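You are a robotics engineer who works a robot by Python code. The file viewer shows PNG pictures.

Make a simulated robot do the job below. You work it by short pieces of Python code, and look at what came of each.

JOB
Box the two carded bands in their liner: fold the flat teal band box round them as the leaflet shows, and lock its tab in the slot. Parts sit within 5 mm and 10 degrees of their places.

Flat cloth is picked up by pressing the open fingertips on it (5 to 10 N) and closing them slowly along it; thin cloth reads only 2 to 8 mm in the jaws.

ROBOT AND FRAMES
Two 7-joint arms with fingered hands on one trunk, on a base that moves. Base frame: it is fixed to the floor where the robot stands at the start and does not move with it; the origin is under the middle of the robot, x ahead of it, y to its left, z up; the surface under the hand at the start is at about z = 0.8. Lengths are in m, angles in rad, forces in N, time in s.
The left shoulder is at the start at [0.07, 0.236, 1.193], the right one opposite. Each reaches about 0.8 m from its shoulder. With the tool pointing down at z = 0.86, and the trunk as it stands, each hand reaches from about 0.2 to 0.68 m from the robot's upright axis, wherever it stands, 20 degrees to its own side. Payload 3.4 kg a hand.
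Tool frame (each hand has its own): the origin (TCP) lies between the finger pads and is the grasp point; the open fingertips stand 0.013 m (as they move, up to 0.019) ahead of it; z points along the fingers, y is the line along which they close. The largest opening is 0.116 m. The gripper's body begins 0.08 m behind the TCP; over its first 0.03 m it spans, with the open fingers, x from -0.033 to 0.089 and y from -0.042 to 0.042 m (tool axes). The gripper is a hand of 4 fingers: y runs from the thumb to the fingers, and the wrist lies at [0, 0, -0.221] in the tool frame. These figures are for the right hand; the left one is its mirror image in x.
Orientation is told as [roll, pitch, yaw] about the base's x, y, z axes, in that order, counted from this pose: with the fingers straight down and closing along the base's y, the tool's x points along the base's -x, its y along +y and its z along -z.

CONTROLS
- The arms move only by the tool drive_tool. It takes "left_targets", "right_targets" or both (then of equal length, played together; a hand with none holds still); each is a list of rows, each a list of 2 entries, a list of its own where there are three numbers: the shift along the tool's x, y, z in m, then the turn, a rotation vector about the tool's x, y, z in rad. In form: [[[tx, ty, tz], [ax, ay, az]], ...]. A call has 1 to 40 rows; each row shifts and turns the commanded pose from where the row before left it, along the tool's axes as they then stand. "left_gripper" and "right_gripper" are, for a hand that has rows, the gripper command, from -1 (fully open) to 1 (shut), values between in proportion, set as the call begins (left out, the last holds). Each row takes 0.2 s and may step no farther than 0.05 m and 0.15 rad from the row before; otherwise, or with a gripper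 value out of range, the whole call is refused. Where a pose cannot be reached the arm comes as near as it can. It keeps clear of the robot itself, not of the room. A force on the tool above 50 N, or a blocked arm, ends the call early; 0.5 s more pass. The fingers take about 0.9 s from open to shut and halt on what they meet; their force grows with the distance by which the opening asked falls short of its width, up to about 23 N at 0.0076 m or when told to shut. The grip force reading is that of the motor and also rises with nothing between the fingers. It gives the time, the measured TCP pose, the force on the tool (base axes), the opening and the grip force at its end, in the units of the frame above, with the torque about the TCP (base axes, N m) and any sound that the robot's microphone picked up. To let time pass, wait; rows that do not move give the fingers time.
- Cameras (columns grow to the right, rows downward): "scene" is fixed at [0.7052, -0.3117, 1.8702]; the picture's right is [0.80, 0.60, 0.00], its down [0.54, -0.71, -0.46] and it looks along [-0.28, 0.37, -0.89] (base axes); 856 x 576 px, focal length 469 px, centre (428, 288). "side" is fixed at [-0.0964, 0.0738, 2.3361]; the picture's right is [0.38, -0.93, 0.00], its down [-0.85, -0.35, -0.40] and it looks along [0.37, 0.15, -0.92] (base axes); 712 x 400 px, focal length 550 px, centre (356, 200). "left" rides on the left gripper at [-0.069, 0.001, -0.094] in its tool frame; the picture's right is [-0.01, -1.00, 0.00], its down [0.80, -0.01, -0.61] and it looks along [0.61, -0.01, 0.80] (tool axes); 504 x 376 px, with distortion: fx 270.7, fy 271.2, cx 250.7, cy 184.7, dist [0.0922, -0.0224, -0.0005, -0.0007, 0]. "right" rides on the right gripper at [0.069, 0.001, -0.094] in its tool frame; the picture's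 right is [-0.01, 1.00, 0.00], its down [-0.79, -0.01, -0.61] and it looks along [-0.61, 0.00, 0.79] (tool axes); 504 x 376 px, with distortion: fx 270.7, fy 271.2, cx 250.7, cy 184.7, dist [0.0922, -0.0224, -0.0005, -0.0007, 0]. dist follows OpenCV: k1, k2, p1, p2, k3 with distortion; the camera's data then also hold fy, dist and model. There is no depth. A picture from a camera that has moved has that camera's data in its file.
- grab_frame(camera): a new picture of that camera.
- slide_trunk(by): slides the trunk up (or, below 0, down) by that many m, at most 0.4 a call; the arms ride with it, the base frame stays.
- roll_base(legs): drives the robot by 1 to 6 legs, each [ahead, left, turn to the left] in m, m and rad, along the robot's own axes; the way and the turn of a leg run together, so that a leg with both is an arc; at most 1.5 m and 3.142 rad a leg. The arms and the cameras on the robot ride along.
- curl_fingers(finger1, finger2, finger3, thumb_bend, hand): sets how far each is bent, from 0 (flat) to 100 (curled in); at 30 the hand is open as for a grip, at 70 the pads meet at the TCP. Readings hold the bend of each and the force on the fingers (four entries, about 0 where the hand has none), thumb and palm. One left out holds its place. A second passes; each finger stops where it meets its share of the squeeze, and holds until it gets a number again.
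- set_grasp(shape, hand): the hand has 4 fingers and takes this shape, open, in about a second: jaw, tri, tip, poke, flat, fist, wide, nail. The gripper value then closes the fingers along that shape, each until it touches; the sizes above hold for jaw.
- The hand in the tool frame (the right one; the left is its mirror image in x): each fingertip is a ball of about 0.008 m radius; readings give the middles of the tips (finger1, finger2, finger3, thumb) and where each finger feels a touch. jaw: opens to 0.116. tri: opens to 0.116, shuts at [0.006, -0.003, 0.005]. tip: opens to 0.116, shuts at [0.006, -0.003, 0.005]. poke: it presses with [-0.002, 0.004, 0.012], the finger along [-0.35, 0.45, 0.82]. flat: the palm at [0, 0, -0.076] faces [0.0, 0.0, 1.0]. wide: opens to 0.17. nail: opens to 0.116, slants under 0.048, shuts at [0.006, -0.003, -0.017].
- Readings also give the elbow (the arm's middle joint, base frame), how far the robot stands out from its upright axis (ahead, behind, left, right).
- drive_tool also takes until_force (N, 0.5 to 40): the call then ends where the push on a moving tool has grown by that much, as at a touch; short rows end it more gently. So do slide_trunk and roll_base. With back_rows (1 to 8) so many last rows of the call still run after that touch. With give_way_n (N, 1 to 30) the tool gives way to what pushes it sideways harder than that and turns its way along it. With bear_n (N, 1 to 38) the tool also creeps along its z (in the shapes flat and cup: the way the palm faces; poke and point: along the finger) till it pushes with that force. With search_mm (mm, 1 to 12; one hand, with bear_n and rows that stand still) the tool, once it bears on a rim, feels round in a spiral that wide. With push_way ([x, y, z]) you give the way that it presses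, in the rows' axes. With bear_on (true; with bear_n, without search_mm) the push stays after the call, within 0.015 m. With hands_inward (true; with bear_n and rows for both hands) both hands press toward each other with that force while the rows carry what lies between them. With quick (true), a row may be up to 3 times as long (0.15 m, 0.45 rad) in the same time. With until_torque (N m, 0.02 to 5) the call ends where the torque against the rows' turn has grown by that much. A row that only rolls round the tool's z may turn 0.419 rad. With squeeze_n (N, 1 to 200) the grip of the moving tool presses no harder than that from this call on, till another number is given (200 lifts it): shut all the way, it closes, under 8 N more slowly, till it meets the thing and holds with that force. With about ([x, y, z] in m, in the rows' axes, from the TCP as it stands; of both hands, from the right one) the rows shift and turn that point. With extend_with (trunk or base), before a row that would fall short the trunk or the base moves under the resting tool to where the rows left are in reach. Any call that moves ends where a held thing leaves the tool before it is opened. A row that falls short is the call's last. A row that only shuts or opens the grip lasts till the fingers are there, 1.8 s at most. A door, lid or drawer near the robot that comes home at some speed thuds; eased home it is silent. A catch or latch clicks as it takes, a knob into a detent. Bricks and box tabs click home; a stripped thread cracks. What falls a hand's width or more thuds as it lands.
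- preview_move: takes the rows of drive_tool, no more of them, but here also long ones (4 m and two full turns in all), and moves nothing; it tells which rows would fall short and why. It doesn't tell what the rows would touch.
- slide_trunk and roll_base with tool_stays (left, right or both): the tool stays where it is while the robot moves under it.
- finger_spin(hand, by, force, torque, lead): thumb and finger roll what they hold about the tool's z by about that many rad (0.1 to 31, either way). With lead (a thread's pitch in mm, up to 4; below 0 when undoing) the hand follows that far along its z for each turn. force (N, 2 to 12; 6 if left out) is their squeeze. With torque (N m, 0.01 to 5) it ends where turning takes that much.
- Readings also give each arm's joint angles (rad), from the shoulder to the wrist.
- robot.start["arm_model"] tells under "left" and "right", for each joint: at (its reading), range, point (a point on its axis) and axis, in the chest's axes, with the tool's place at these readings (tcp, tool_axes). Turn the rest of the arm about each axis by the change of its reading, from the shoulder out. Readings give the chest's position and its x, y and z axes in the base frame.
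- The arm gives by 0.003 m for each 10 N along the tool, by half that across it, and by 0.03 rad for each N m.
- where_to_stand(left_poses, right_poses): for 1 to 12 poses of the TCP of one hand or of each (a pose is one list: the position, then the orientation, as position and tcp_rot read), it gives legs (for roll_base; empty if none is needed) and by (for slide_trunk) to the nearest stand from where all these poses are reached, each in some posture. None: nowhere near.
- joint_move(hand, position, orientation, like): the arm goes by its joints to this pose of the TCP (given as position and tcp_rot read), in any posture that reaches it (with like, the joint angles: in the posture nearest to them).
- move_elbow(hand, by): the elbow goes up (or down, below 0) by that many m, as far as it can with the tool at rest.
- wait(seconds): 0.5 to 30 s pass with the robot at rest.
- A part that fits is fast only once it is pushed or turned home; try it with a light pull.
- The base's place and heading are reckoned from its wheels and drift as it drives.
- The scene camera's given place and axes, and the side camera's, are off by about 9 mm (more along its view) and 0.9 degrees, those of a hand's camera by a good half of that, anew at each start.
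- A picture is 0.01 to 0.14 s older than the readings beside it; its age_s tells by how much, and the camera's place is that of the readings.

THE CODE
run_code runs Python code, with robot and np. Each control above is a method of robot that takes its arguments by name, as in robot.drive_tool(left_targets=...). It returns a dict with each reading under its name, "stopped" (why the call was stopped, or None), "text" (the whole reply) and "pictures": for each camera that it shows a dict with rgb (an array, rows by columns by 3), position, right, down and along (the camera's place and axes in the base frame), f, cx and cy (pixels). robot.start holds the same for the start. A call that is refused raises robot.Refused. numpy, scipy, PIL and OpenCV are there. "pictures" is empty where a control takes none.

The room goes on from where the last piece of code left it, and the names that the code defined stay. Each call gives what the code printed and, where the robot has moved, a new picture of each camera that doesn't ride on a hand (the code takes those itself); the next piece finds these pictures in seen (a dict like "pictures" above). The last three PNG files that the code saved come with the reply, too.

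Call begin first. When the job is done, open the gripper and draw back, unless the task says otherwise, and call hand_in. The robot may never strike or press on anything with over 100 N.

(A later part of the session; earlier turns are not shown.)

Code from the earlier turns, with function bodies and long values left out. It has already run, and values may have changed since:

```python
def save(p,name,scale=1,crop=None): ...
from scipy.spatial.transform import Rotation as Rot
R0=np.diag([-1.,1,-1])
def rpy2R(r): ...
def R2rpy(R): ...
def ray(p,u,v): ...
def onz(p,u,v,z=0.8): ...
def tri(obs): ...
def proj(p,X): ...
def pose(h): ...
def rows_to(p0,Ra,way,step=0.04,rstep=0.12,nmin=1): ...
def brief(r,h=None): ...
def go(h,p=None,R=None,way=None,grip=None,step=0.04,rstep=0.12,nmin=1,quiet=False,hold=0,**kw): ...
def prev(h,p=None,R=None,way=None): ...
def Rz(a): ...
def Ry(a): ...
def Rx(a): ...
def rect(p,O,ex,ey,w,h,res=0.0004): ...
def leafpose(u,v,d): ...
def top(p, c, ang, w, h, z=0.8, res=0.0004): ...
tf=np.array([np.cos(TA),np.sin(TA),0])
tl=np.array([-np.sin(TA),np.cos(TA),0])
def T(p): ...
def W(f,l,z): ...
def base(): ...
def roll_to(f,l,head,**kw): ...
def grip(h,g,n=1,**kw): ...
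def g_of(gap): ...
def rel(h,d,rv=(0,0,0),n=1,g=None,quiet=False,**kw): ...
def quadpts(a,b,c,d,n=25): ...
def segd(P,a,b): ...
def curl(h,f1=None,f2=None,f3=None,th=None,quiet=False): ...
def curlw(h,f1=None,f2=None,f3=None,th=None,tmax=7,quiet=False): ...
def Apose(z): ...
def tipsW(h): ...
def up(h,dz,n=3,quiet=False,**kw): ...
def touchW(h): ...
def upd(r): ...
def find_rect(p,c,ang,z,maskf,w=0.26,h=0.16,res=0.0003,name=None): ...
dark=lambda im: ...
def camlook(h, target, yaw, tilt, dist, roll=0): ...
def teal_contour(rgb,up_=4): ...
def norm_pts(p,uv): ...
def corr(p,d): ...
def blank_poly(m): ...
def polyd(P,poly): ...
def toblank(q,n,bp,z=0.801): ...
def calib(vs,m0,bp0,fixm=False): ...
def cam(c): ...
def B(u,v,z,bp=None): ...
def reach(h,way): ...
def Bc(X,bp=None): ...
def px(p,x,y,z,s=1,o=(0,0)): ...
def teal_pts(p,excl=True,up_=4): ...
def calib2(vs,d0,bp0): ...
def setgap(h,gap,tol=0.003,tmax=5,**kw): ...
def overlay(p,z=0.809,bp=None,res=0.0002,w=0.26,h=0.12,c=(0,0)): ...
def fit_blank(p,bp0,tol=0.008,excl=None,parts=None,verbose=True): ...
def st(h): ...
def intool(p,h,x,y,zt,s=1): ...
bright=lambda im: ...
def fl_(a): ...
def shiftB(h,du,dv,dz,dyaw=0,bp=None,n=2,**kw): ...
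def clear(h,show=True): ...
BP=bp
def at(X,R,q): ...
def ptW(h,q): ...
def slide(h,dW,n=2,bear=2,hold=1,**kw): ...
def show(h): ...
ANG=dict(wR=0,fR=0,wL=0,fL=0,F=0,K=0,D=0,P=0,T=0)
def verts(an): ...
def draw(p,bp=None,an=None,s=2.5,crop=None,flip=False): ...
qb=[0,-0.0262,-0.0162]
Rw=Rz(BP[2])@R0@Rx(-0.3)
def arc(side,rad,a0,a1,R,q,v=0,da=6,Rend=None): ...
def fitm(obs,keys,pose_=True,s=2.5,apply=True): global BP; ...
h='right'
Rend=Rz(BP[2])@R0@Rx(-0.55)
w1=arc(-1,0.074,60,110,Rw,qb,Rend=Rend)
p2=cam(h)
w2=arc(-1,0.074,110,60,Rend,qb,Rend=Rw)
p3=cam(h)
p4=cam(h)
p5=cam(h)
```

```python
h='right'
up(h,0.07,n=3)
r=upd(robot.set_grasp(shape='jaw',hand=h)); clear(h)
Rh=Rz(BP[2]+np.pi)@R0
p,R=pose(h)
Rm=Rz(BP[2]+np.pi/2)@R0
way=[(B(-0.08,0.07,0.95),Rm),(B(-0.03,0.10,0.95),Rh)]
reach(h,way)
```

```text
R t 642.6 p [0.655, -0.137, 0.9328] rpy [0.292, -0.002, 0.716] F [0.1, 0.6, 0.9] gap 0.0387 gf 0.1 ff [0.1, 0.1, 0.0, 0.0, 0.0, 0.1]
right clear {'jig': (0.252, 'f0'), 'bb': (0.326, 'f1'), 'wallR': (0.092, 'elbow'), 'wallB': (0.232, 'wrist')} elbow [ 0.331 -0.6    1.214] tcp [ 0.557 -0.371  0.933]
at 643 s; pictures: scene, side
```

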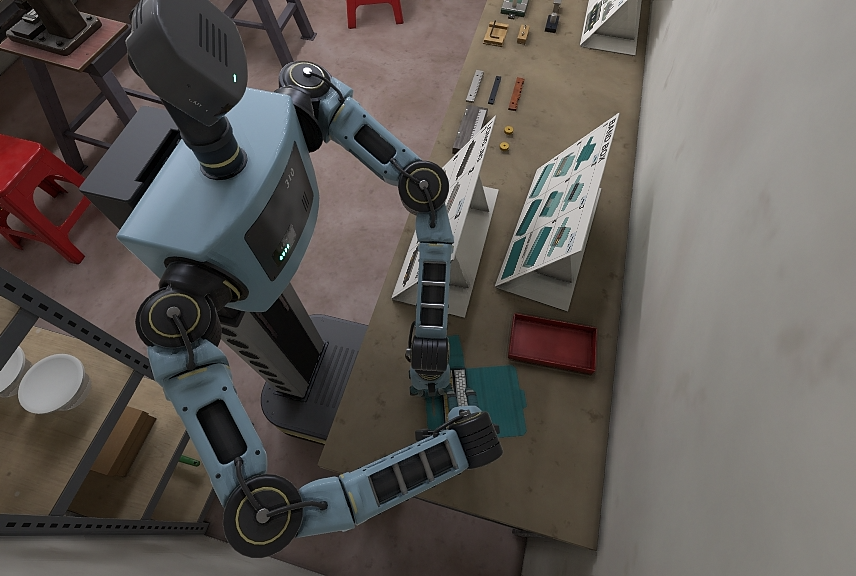

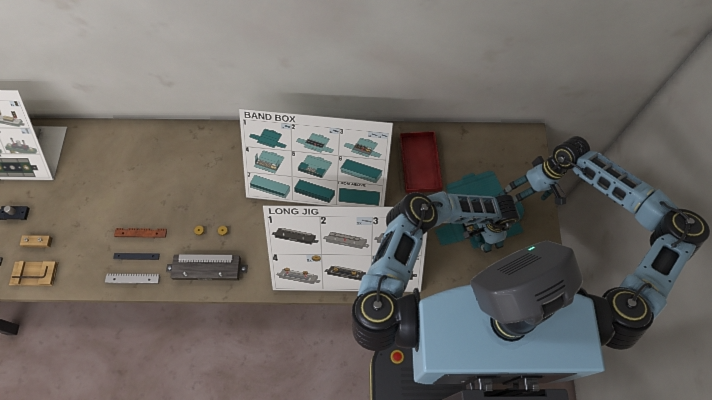

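```python
up('left',0.06,n=3)
pl,Rl=pose('left')
go('left',pl-0.10*tf+np.array([0,0,0.03]),Rl); clear('left')
h='right'
go(h,way=way,grip=g_of(0.08)); clear(h)
go(h,B(0,0.078,0.86),Rh,hold=2); clear(h)
p=cam(h); save(draw(p),'b.png')
```

```text
L t 644.7 p [0.5375, -0.0836, 0.8734] rpy [-0.005, 0.0, 2.282] F [0.8, 0.6, -0.1] gap 0.0041 gf 0.0 ff [0.0, 0.0, 0.1, 0.0, 0.0, 0.0]
L t 646.0 p [0.4443, -0.1221, 0.9034] rpy [-0.007, 0.0, 2.282] F [0.0, 0.5, 0.6] gap 0.0041 gf 0.0 ff [0.1, 0.1, 0.1, 0.0, 0.0, 0.0]
left clear {'jig': (0.1, 'fore'), 'bb': (0.278, 'elbow'), 'wallR': (0.419, 'wrist'), 'wallB': (0.398, 'elbow')} elbow [ 0.406 -0.001  1.247] tcp [ 0.367 -0.279  0.903]
R t 652.2 p [0.7, -0.0397, 0.9506] rpy [-0.004, -0.003, -2.432] F [0.8, 0.6, 0.1] gap 0.0794 gf 0.0 ff [0.1, 0.1, 0.0, 0.0, 0.1, 0.0]
right clear {'jig': (0.228, 'hand'), 'bb': (0.257, 'f3'), 'wallR': (0.208, 'elbow'), 'wallB': (0.141, 'cam')} elbow [ 0.399 -0.484  1.228] tcp [ 0.635 -0.297  0.951]
R t 653.3 p [0.6632, -0.029, 0.8586] rpy [-0.004, -0.004, -2.43] F [-0.7, -0.2, -0.7] gap 0.0794 gf 0.1 ff [0.0, 0.0, 0.0, 0.0, 0.0, 0.1]
right clear {'jig': (0.173, 'f2'), 'bb': (0.239, 'wrist'), 'wallR': (0.225, 'elbow'), 'wallB': (0.171, 'cam')} elbow [ 0.396 -0.467  1.187] tcp [ 0.605 -0.274  0.859]
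at 653 s; pictures: scene, side, b.png
```

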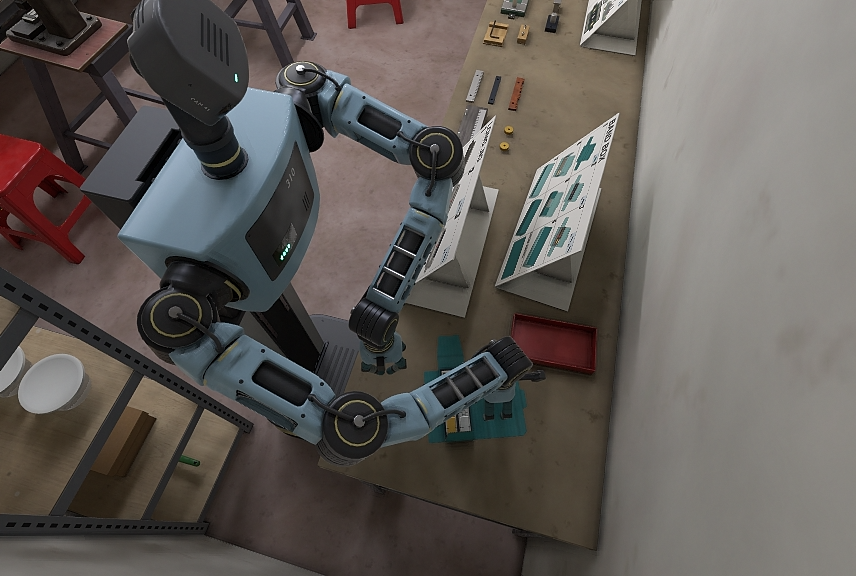

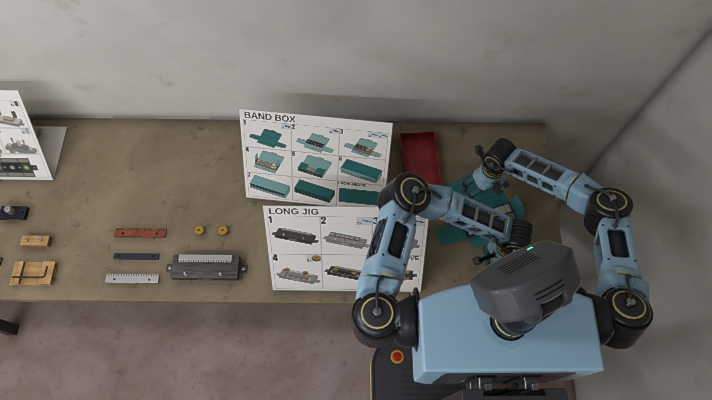

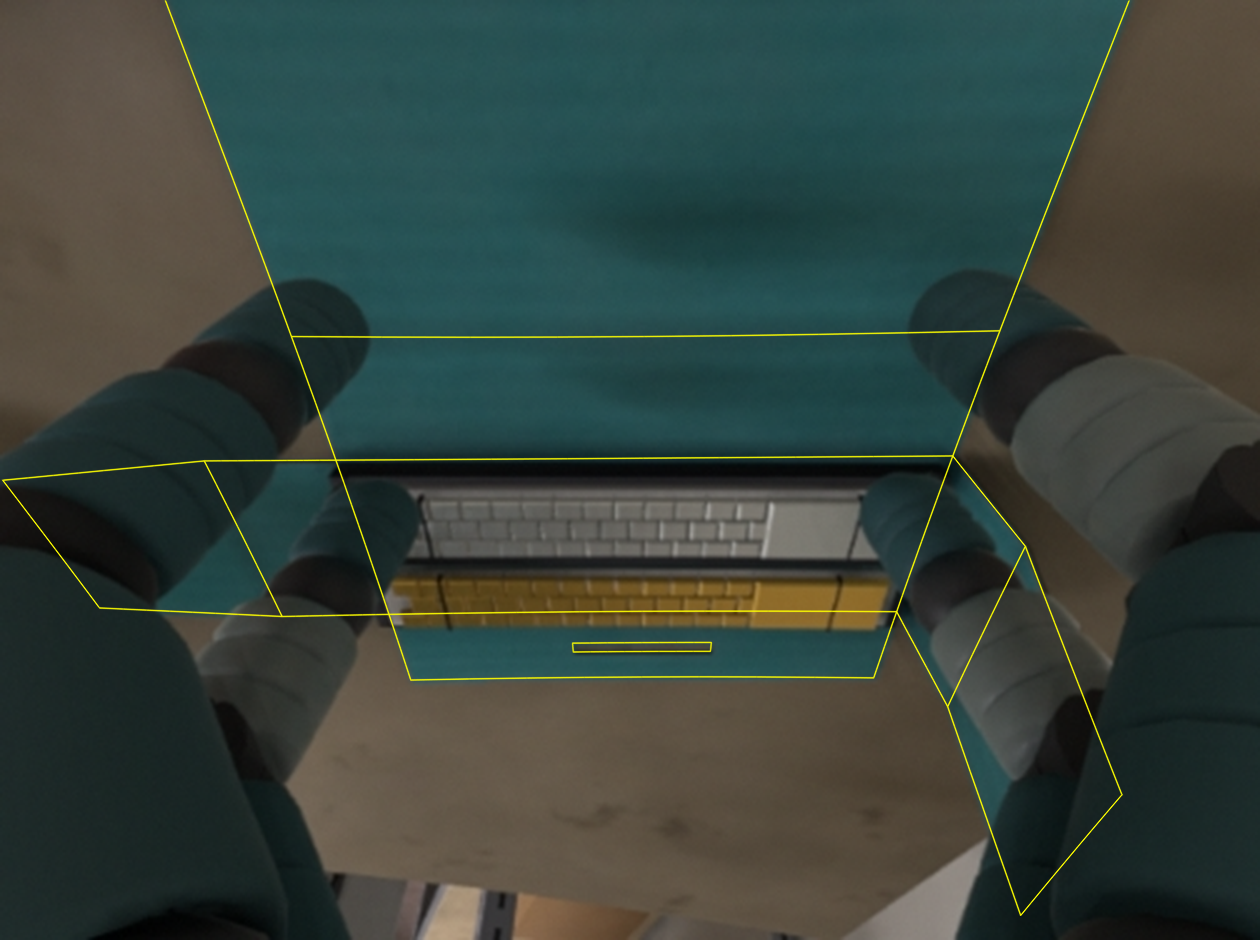

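```python
h='right'
go(h,B(0,0.078,0.825),Rh,hold=1)
up(h,-0.015,n=3,until_force=3)
r=slide(h,[0,0,0],n=2,bear=8); show(h)
p0,R0_=pose(h); pa=cam(h)
d=(-0.015*tf-0.015*tl)
r=slide(h,d,n=5,bear=8); show(h)
p1,R1_=pose(h)
bp=BP+np.r_[(p1-p0)[:2],0]
pb=cam(h); save(draw(pa),'a.png'); save(draw(pb,bp),'b.png')
```

```text
R t 654.1 p [0.6657, -0.0303, 0.8248] rpy [0.005, 0.002, -2.429] F [0.5, 0.8, -0.2] gap 0.0794 gf 0.2 ff [0.1, 0.0, 0.0, 0.1, 0.0, 0.0]
R t 655.5 p [0.6653, -0.0296, 0.8139] rpy [0.002, 0.001, -2.429] F [-0.1, -0.3, 0.6] gap 0.0792 gf 0.1 ff [0.0, 0.0, 0.6, 0.0, 0.1, 0.0]
  STOPPED: stopped in row 3 (right hand): the force on the tool changed by as much as was asked; the commanded pose now lies on the row's line, as far along as the tool got
F(u,v,z) [-0.5 -1.3  8.2] ff [1.8, 1.7, 3.0, 0.1, 2.5, 0.0] touch [[-0.0539, 0.0966, 0.8014], [-0.0541, 0.0604, 0.8008], [0.052, 0.0582, 0.8007], [0.0521, 0.0955, 0.8016]] 
F(u,v,z) [2.1 3.1 8.3] ff [0.0, 0.8, 7.3, 0.0, 0.0, 0.0] touch [None, [-0.0636, 0.0416, 0.8021], [0.0436, 0.0421, 0.8015], None]
at 658 s; pictures: scene, side, a.png, b.png
```

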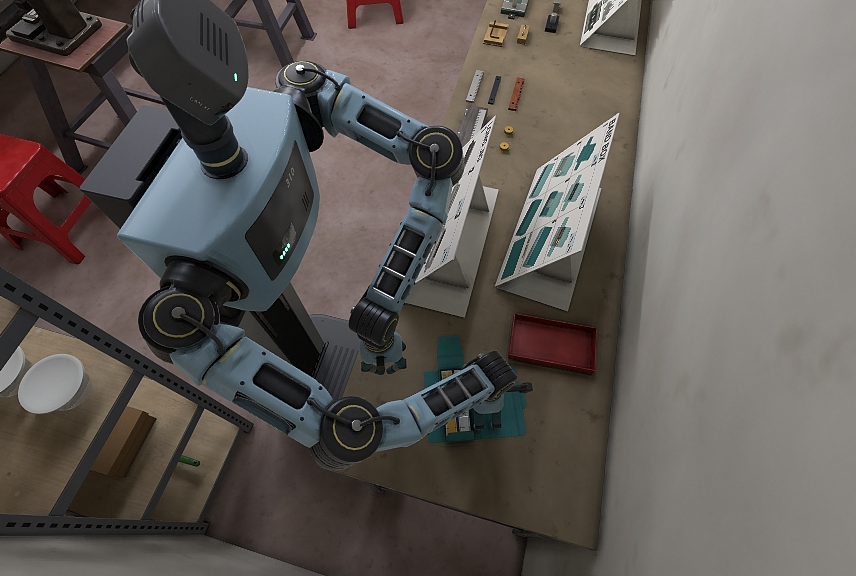

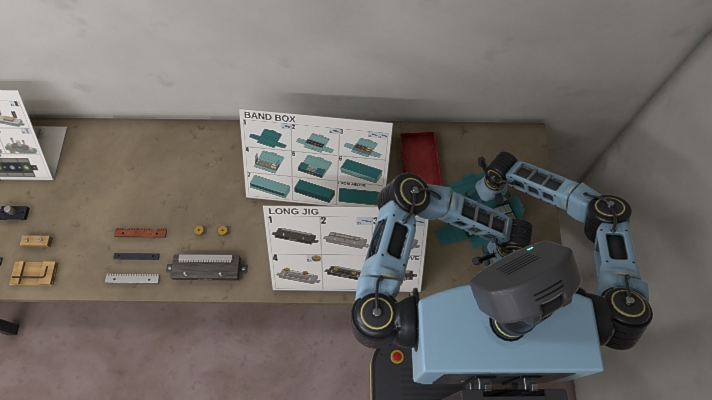

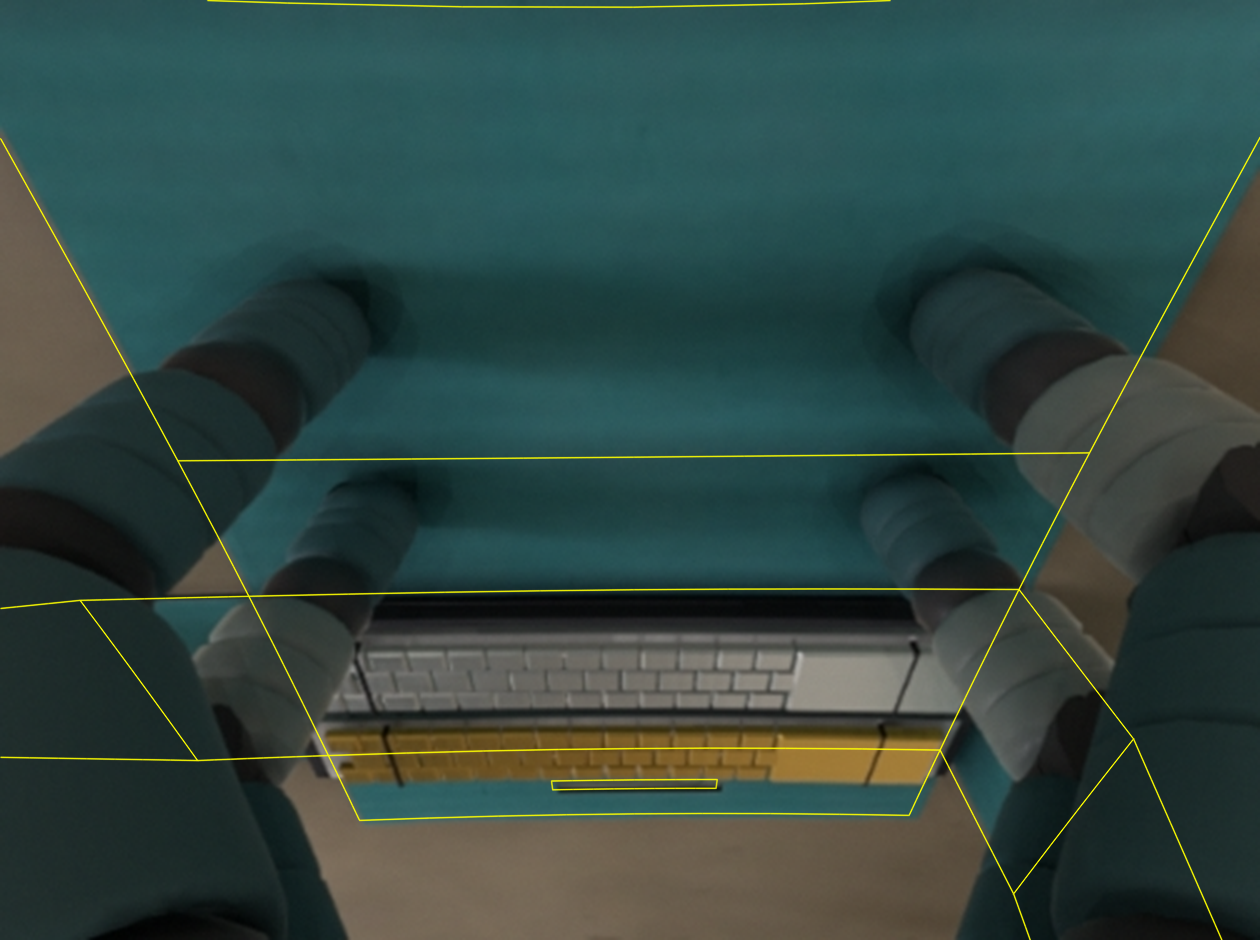

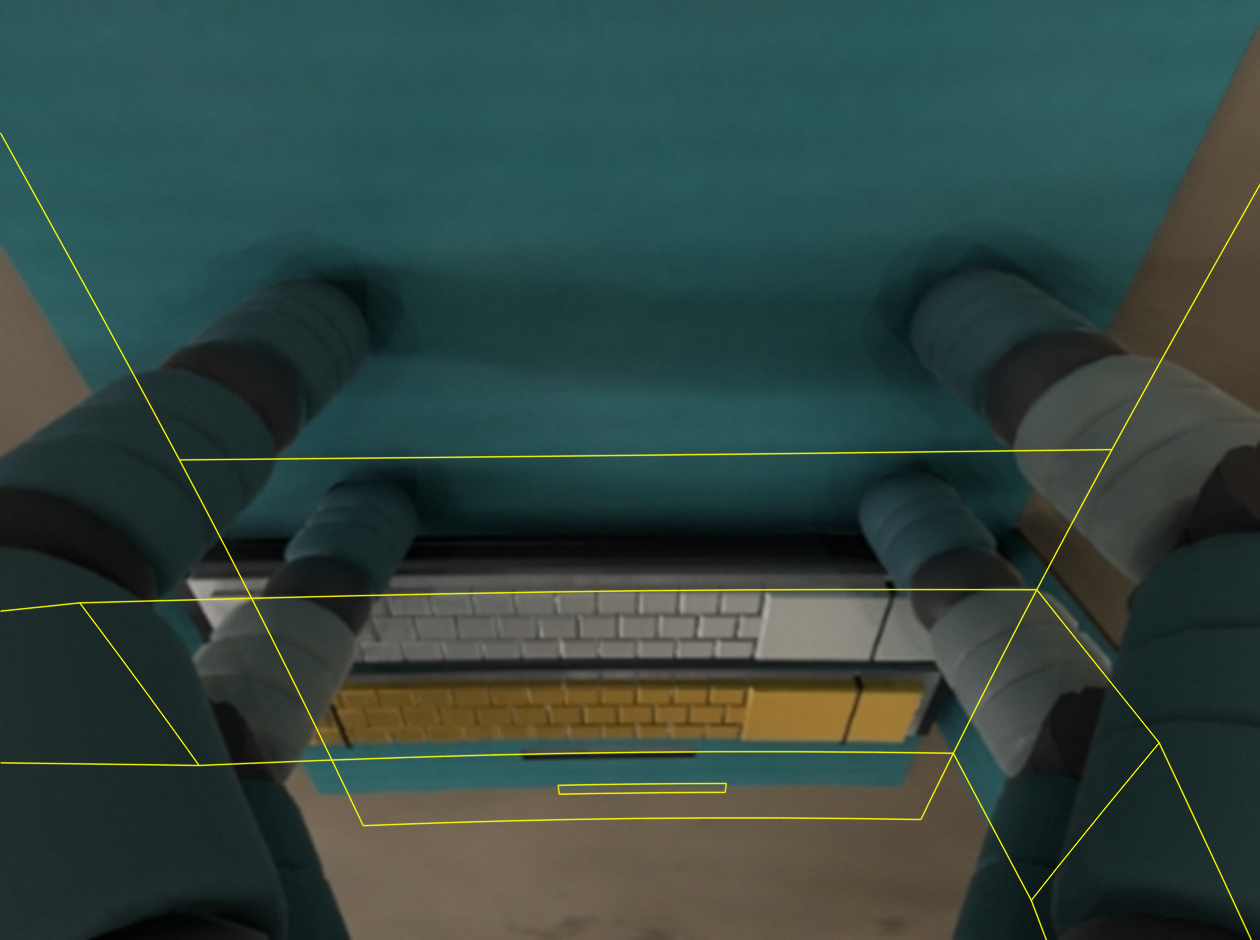

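```python
h='right'
up(h,0.03,n=3)
go(h,B(0,0.186,0.845),Rh,grip=g_of(0.06),hold=2); clear(h)
setgap(h,0.06)
p=cam(h); save(draw(p),'a.png')
```

```text
R t 659.3 p [0.6565, -0.0504, 0.841] rpy [0.008, 0.005, -2.431] F [0.3, -1.4, 0.2] gap 0.0791 gf 0.0 ff [0.0, 0.0, 0.0, 0.1, 0.0, 0.0]
R t 660.7 p [0.7127, 0.0062, 0.8429] rpy [0.001, 0.0, -2.435] F [0.6, 0.6, 0.1] gap 0.0595 gf 0.1 ff [0.1, 0.1, 0.0, 0.0, 0.0, 0.0]
  >> right hand out of reach, approached as far as the arm can: row 3 (row 3: the arm is stretched; short by 0.019 m and 0.0 rad)
right clear {'jig': (0.194, 'fore'), 'bb': (0.211, 'wrist'), 'wallR': (0.302, 'upper'), 'wallB': (0.112, 'cam')} elbow [ 0.396 -0.359  1.175] tcp [ 0.664 -0.259  0.843]
at 661 s; pictures: scene, side, a.png
```

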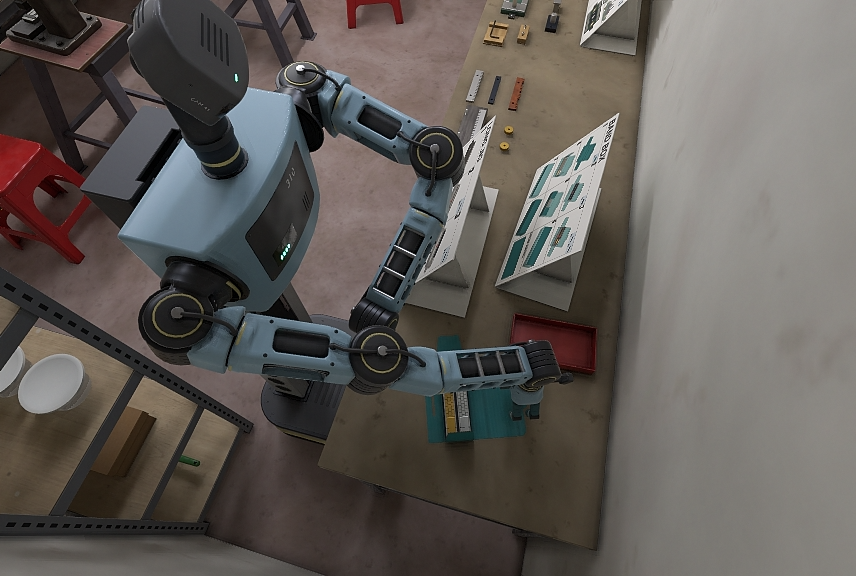

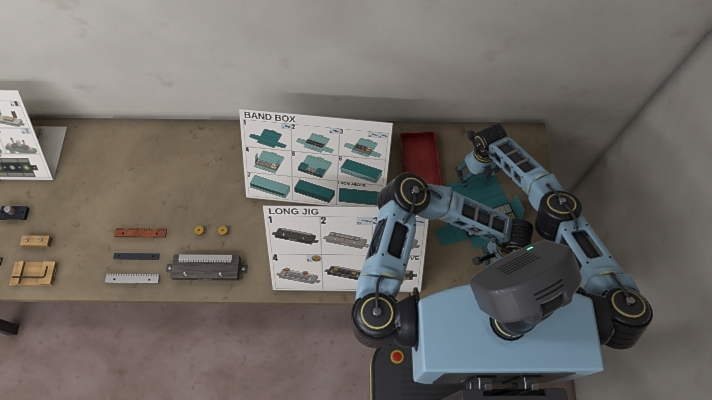

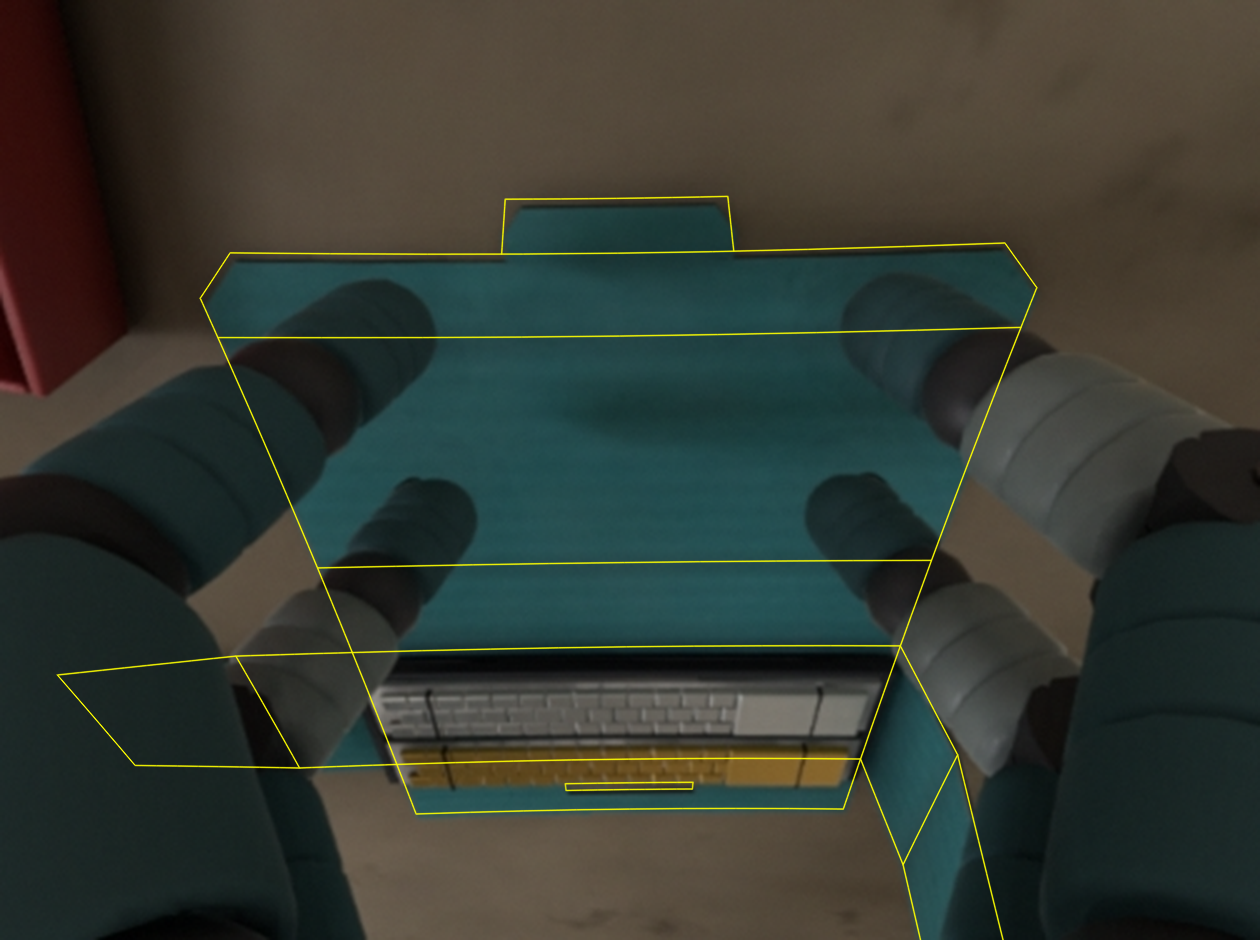

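```python
h='right'
p,R=pose(h); print(Bc(p))
f_,l_=fl_(BP[2])
Rp=Rot.from_rotvec(-0.27*l_).as_matrix()@Rh   # fingers point away from the robot
print('z axis',Rp[:,2]@f_)
qN=np.array([-0.019,0,0.0145])
print('near?',Rp@qN@f_)
X=B(0,0.1524+0.008,0.83)
way=[(at(X,Rp,qN),Rp)]
print(reach(h,way+[(at(B(0,0.1524+0.008,0.80),Rp,qN),Rp)]))
```

```text
[-0.0039  0.1384  0.8429]
z axis 0.2667314366888311
near? -0.014444041198963864
True
at 661 s; pictures: scene, side
```

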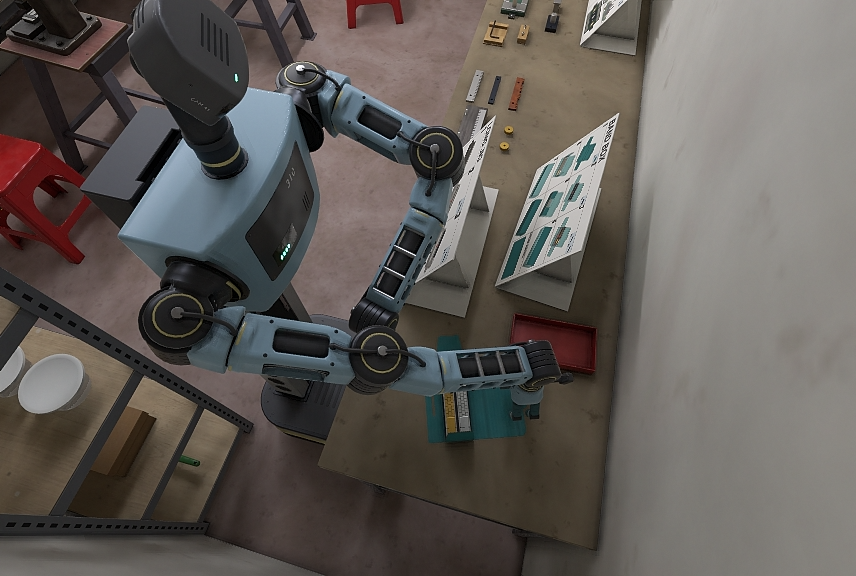

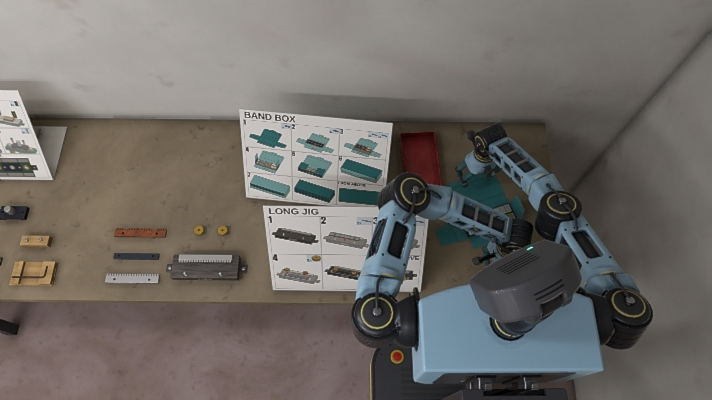

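```python
h='right'
go(h,way=way,hold=2); clear(h)
go(h,at(B(0,0.1524+0.008,0.808),Rp,qN),Rp,hold=2); print(Bc(ptW(h,qN)))
up(h,-0.012,n=4,until_force=2)
r=slide(h,[0,0,0],n=1,bear=3); show(h)
pa=cam(h); save(draw(pa),'a.png')
r=slide(h,-0.025*f_,n=8,bear=3); show(h); print(Bc(ptW(h,qN)))
pb=cam(h); save(draw(pb),'b.png')
```

```text
R t 663.2 p [0.7369, 0.0299, 0.8487] rpy [-0.001, 0.271, -2.434] F [-0.7, -0.5, -0.3] gap 0.0595 gf 0.1 ff [0.1, 0.0, 0.0, 0.1, 0.0, 0.1]
right clear {'jig': (0.194, 'wrist'), 'bb': (0.222, 'wrist'), 'wallR': (0.274, 'elbow'), 'wallB': (0.109, 'cam')} elbow [ 0.397 -0.418  1.178] tcp [ 0.695 -0.246  0.849]
R t 663.9 p [0.7376, 0.0337, 0.8273] rpy [-0.001, 0.269, -2.434] F [0.0, 0.3, 0.1] gap 0.0595 gf 0.0 ff [0.1, 0.1, 0.0, 0.0, 0.0, 0.0]
[0.0008 0.1608 0.8083]
R t 665.5 p [0.7368, 0.0347, 0.8177] rpy [-0.001, 0.269, -2.434] F [0.2, 0.1, 0.6] gap 0.0596 gf 0.1 ff [0.0, 0.3, 1.1, 0.1, 0.0, 0.0]
  STOPPED: stopped in row 4 (right hand): the force on the tool changed by as much as was asked; the commanded pose now lies on the row's line, as far along as the tool got
F(u,v,z) [0.2 1.1 3.7] ff [0.0, 0.1, 3.8, 0.1, 0.0, 0.0] touch [None, None, [0.0437, 0.1562, 0.798], None] 
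F(u,v,z) [-0.2  1.   0.8] ff [0.0, 1.1, 0.8, 0.0, 0.0, 0.1] touch [None, [-0.0422, 0.1297, 0.8014], [0.0413, 0.129, 0.802], None] 
[-0.0002  0.134   0.7999]
at 669 s; pictures: scene, side, a.png, b.png
```

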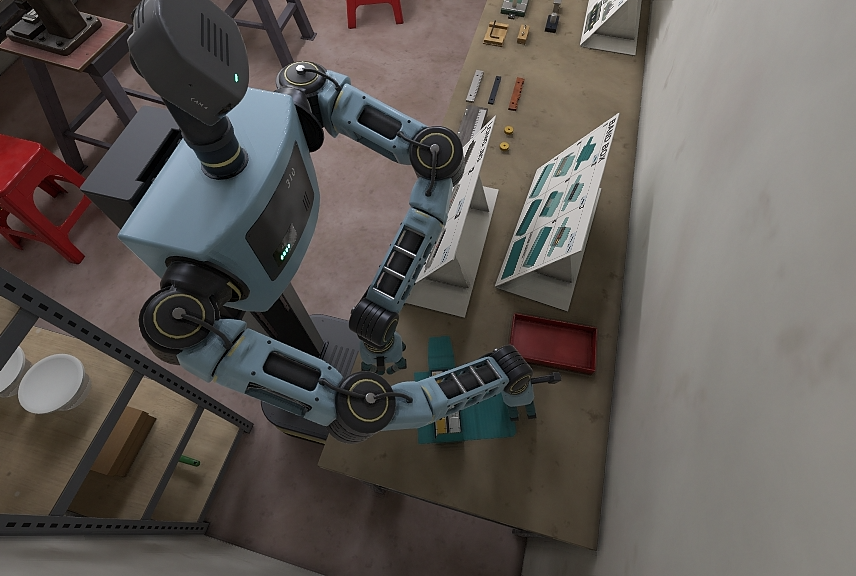

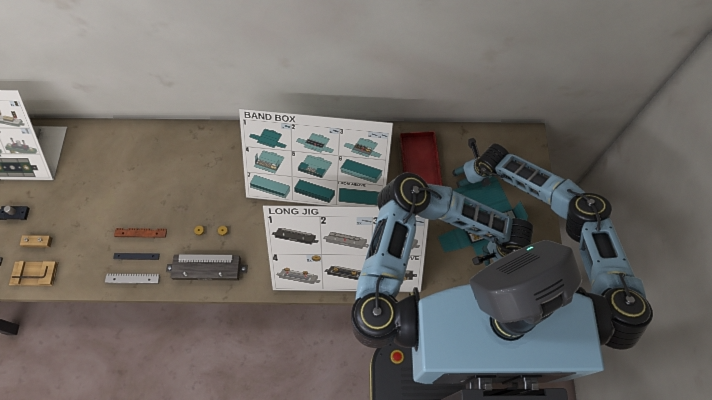

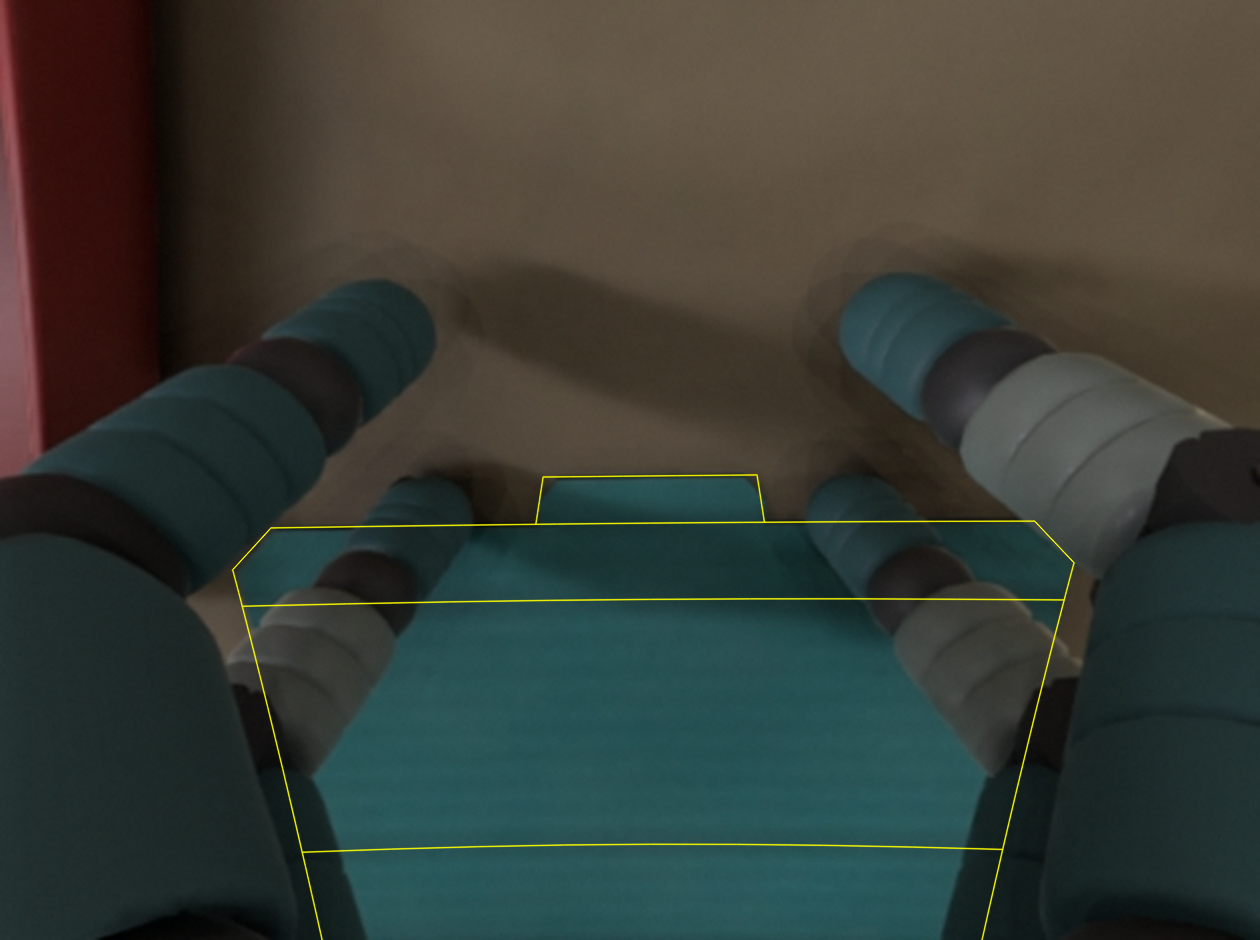

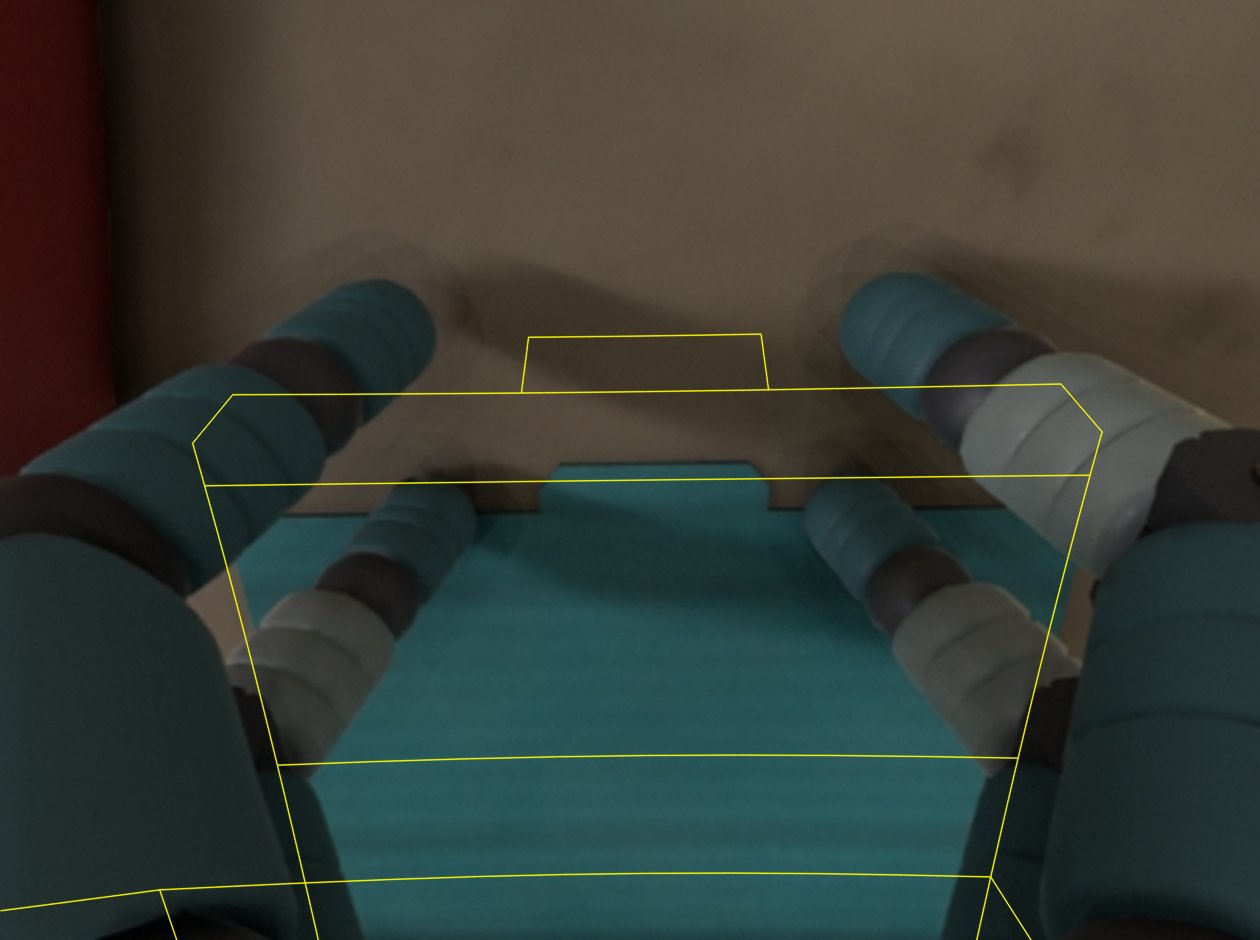

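```python
h='right'
r=slide(h,-0.05*f_,n=14,bear=3); show(h); q=Bc(ptW(h,qN)); print(q)
BP_orig=BP.copy()
BP=BP+np.r_[(q[1]-0.1576)*f_[:2],0]
shiftB(h,0,0.003,0,n=1)
up(h,0.05,n=3)
go(h,B(0,0.14,0.88),Rh,hold=2,grip=-1)
pb=cam(h); save(draw(pb),'b.png'); print(T(B(0,0,0.8)))
```

```text
F(u,v,z) [0.1 1.8 2.5] ff [0.0, 1.6, 1.5, 0.0, 0.1, 0.1] touch [None, [-0.0405, 0.0814, 0.7984], [0.044, 0.0813, 0.7983], None] 
[0.0016 0.0857 0.7983]
R t 674.8 p [0.6825, -0.0129, 0.8678] rpy [0.0, 0.271, -2.433] F [0.1, 0.1, -0.3] gap 0.0601 gf 0.0 ff [0.0, 0.0, 0.0, 0.0, 0.1, 0.0]
R t 676.5 p [0.6577, -0.0359, 0.8794] rpy [-0.002, -0.001, -2.433] F [1.4, -0.1, 0.0] gap 0.115 gf 0.0 ff [0.0, 0.1, 0.0, 0.0, 0.1, 0.0]
[ 0.463 -0.323  0.8  ]
at 676 s; pictures: scene, side, b.png
```

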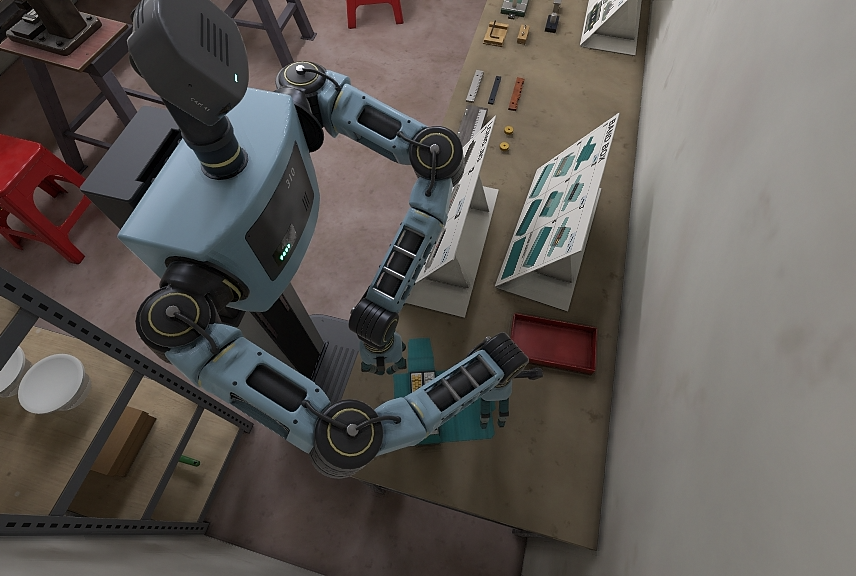

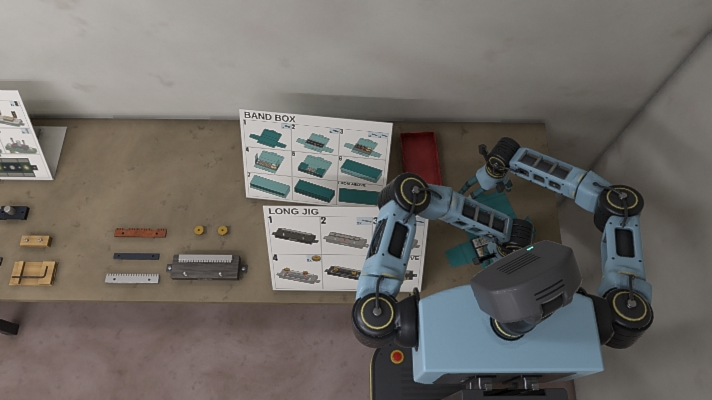

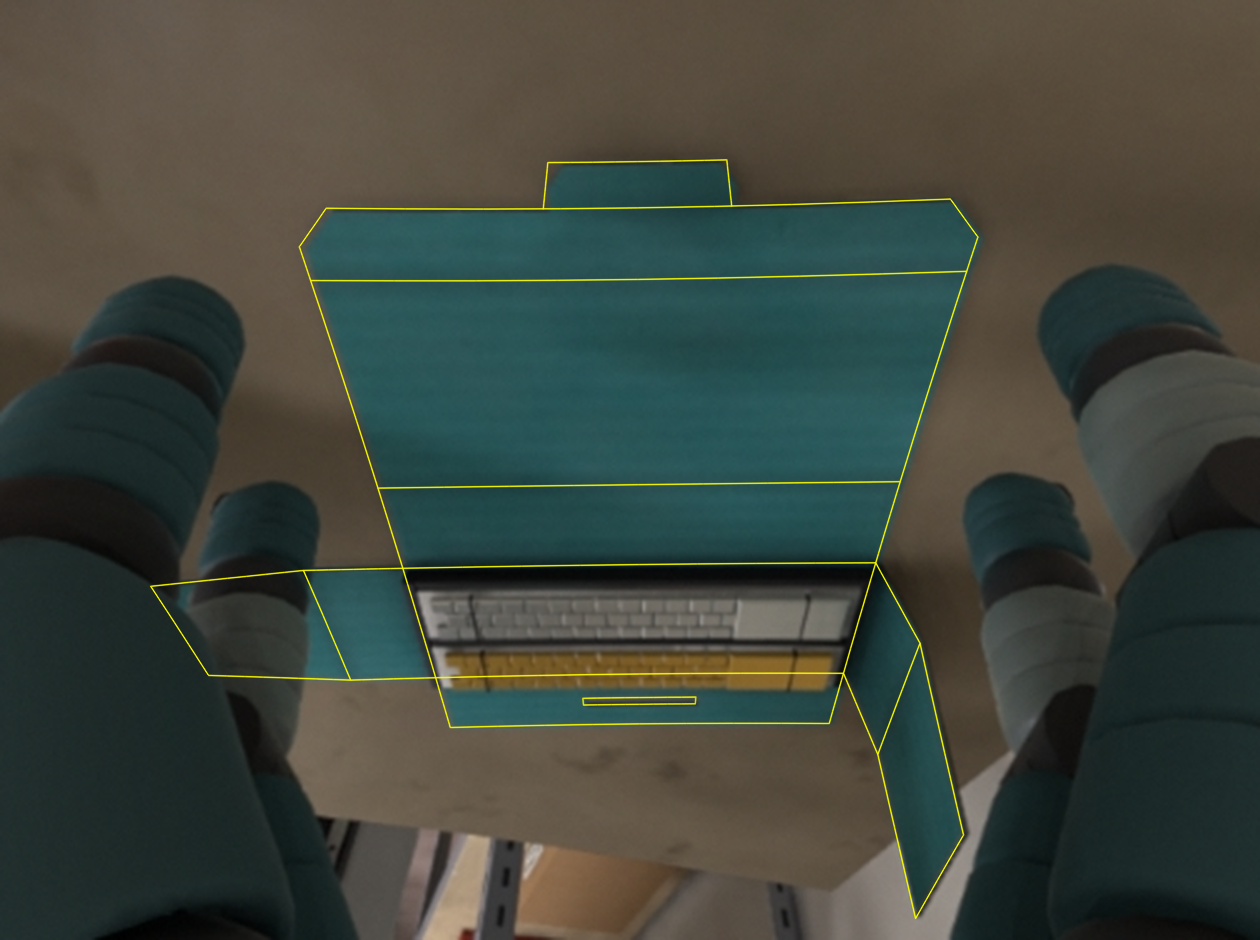

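```python
go('right',B(-0.07,0.14,0.90),Rh,hold=1)
h='left'
f_,l_=fl_(BP[2])
Rl=Rot.from_rotvec(0.25*f_).as_matrix()@Rz(BP[2]+np.pi/2)@R0
qL=np.array([0.019,0,0.0145])
print(Rl[:,2]@l_, Rl@qL@l_)
wayl=[(at(B(0.0815+0.012,0,0.87),Rl,qL),Rl)]
print(reach(h,wayl+[(at(B(0.0815+0.012,0,0.80),Rl,qL),Rl)]))
go(h,way=wayl,grip=g_of(0.085),hold=2); clear(h)
setgap(h,0.085)
go(h,at(B(0.0815+0.012,0,0.83),Rl,qL),Rl,hold=2); clear(h)
pa=cam(h); save(draw(pa),'a.png')
```

```text
R t 678.2 p [0.7024, -0.0895, 0.9001] rpy [-0.002, -0.001, -2.433] F [0.1, -0.4, 0.0] gap 0.115 gf 0.0 ff [0.1, 0.0, 0.1, 0.0, 0.0, 0.0]
0.24740395925452285 -0.014821978603311664
True
L t 679.4 p [0.4803, -0.0454, 0.8873] rpy [0.009, -0.247, 2.279] F [-0.7, -1.4, 0.0] gap 0.0831 gf 0.1 ff [0.1, 0.0, 0.0, 0.0, 0.0, 0.1]
left clear {'jig': (0.069, 'fore'), 'bb': (0.239, 'f3'), 'wallR': (0.427, 'wrist'), 'wallB': (0.362, 'wrist')} elbow [0.406 0.002 1.238] tcp [ 0.429 -0.221  0.887]
L t 680.6 p [0.4778, -0.0445, 0.8494] rpy [0.002, -0.247, 2.284] F [0.1, 0.4, 0.3] gap 0.0835 gf 0.1 ff [0.1, 0.1, 0.0, 0.0, 0.0, 0.0]
left clear {'jig': (0.051, 'fore'), 'bb': (0.233, 'f3'), 'wallR': (0.428, 'wrist'), 'wallB': (0.365, 'wrist')} elbow [ 0.399 -0.009  1.219] tcp [ 0.427 -0.219  0.849]
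at 681 s; pictures: scene, side, a.png
```

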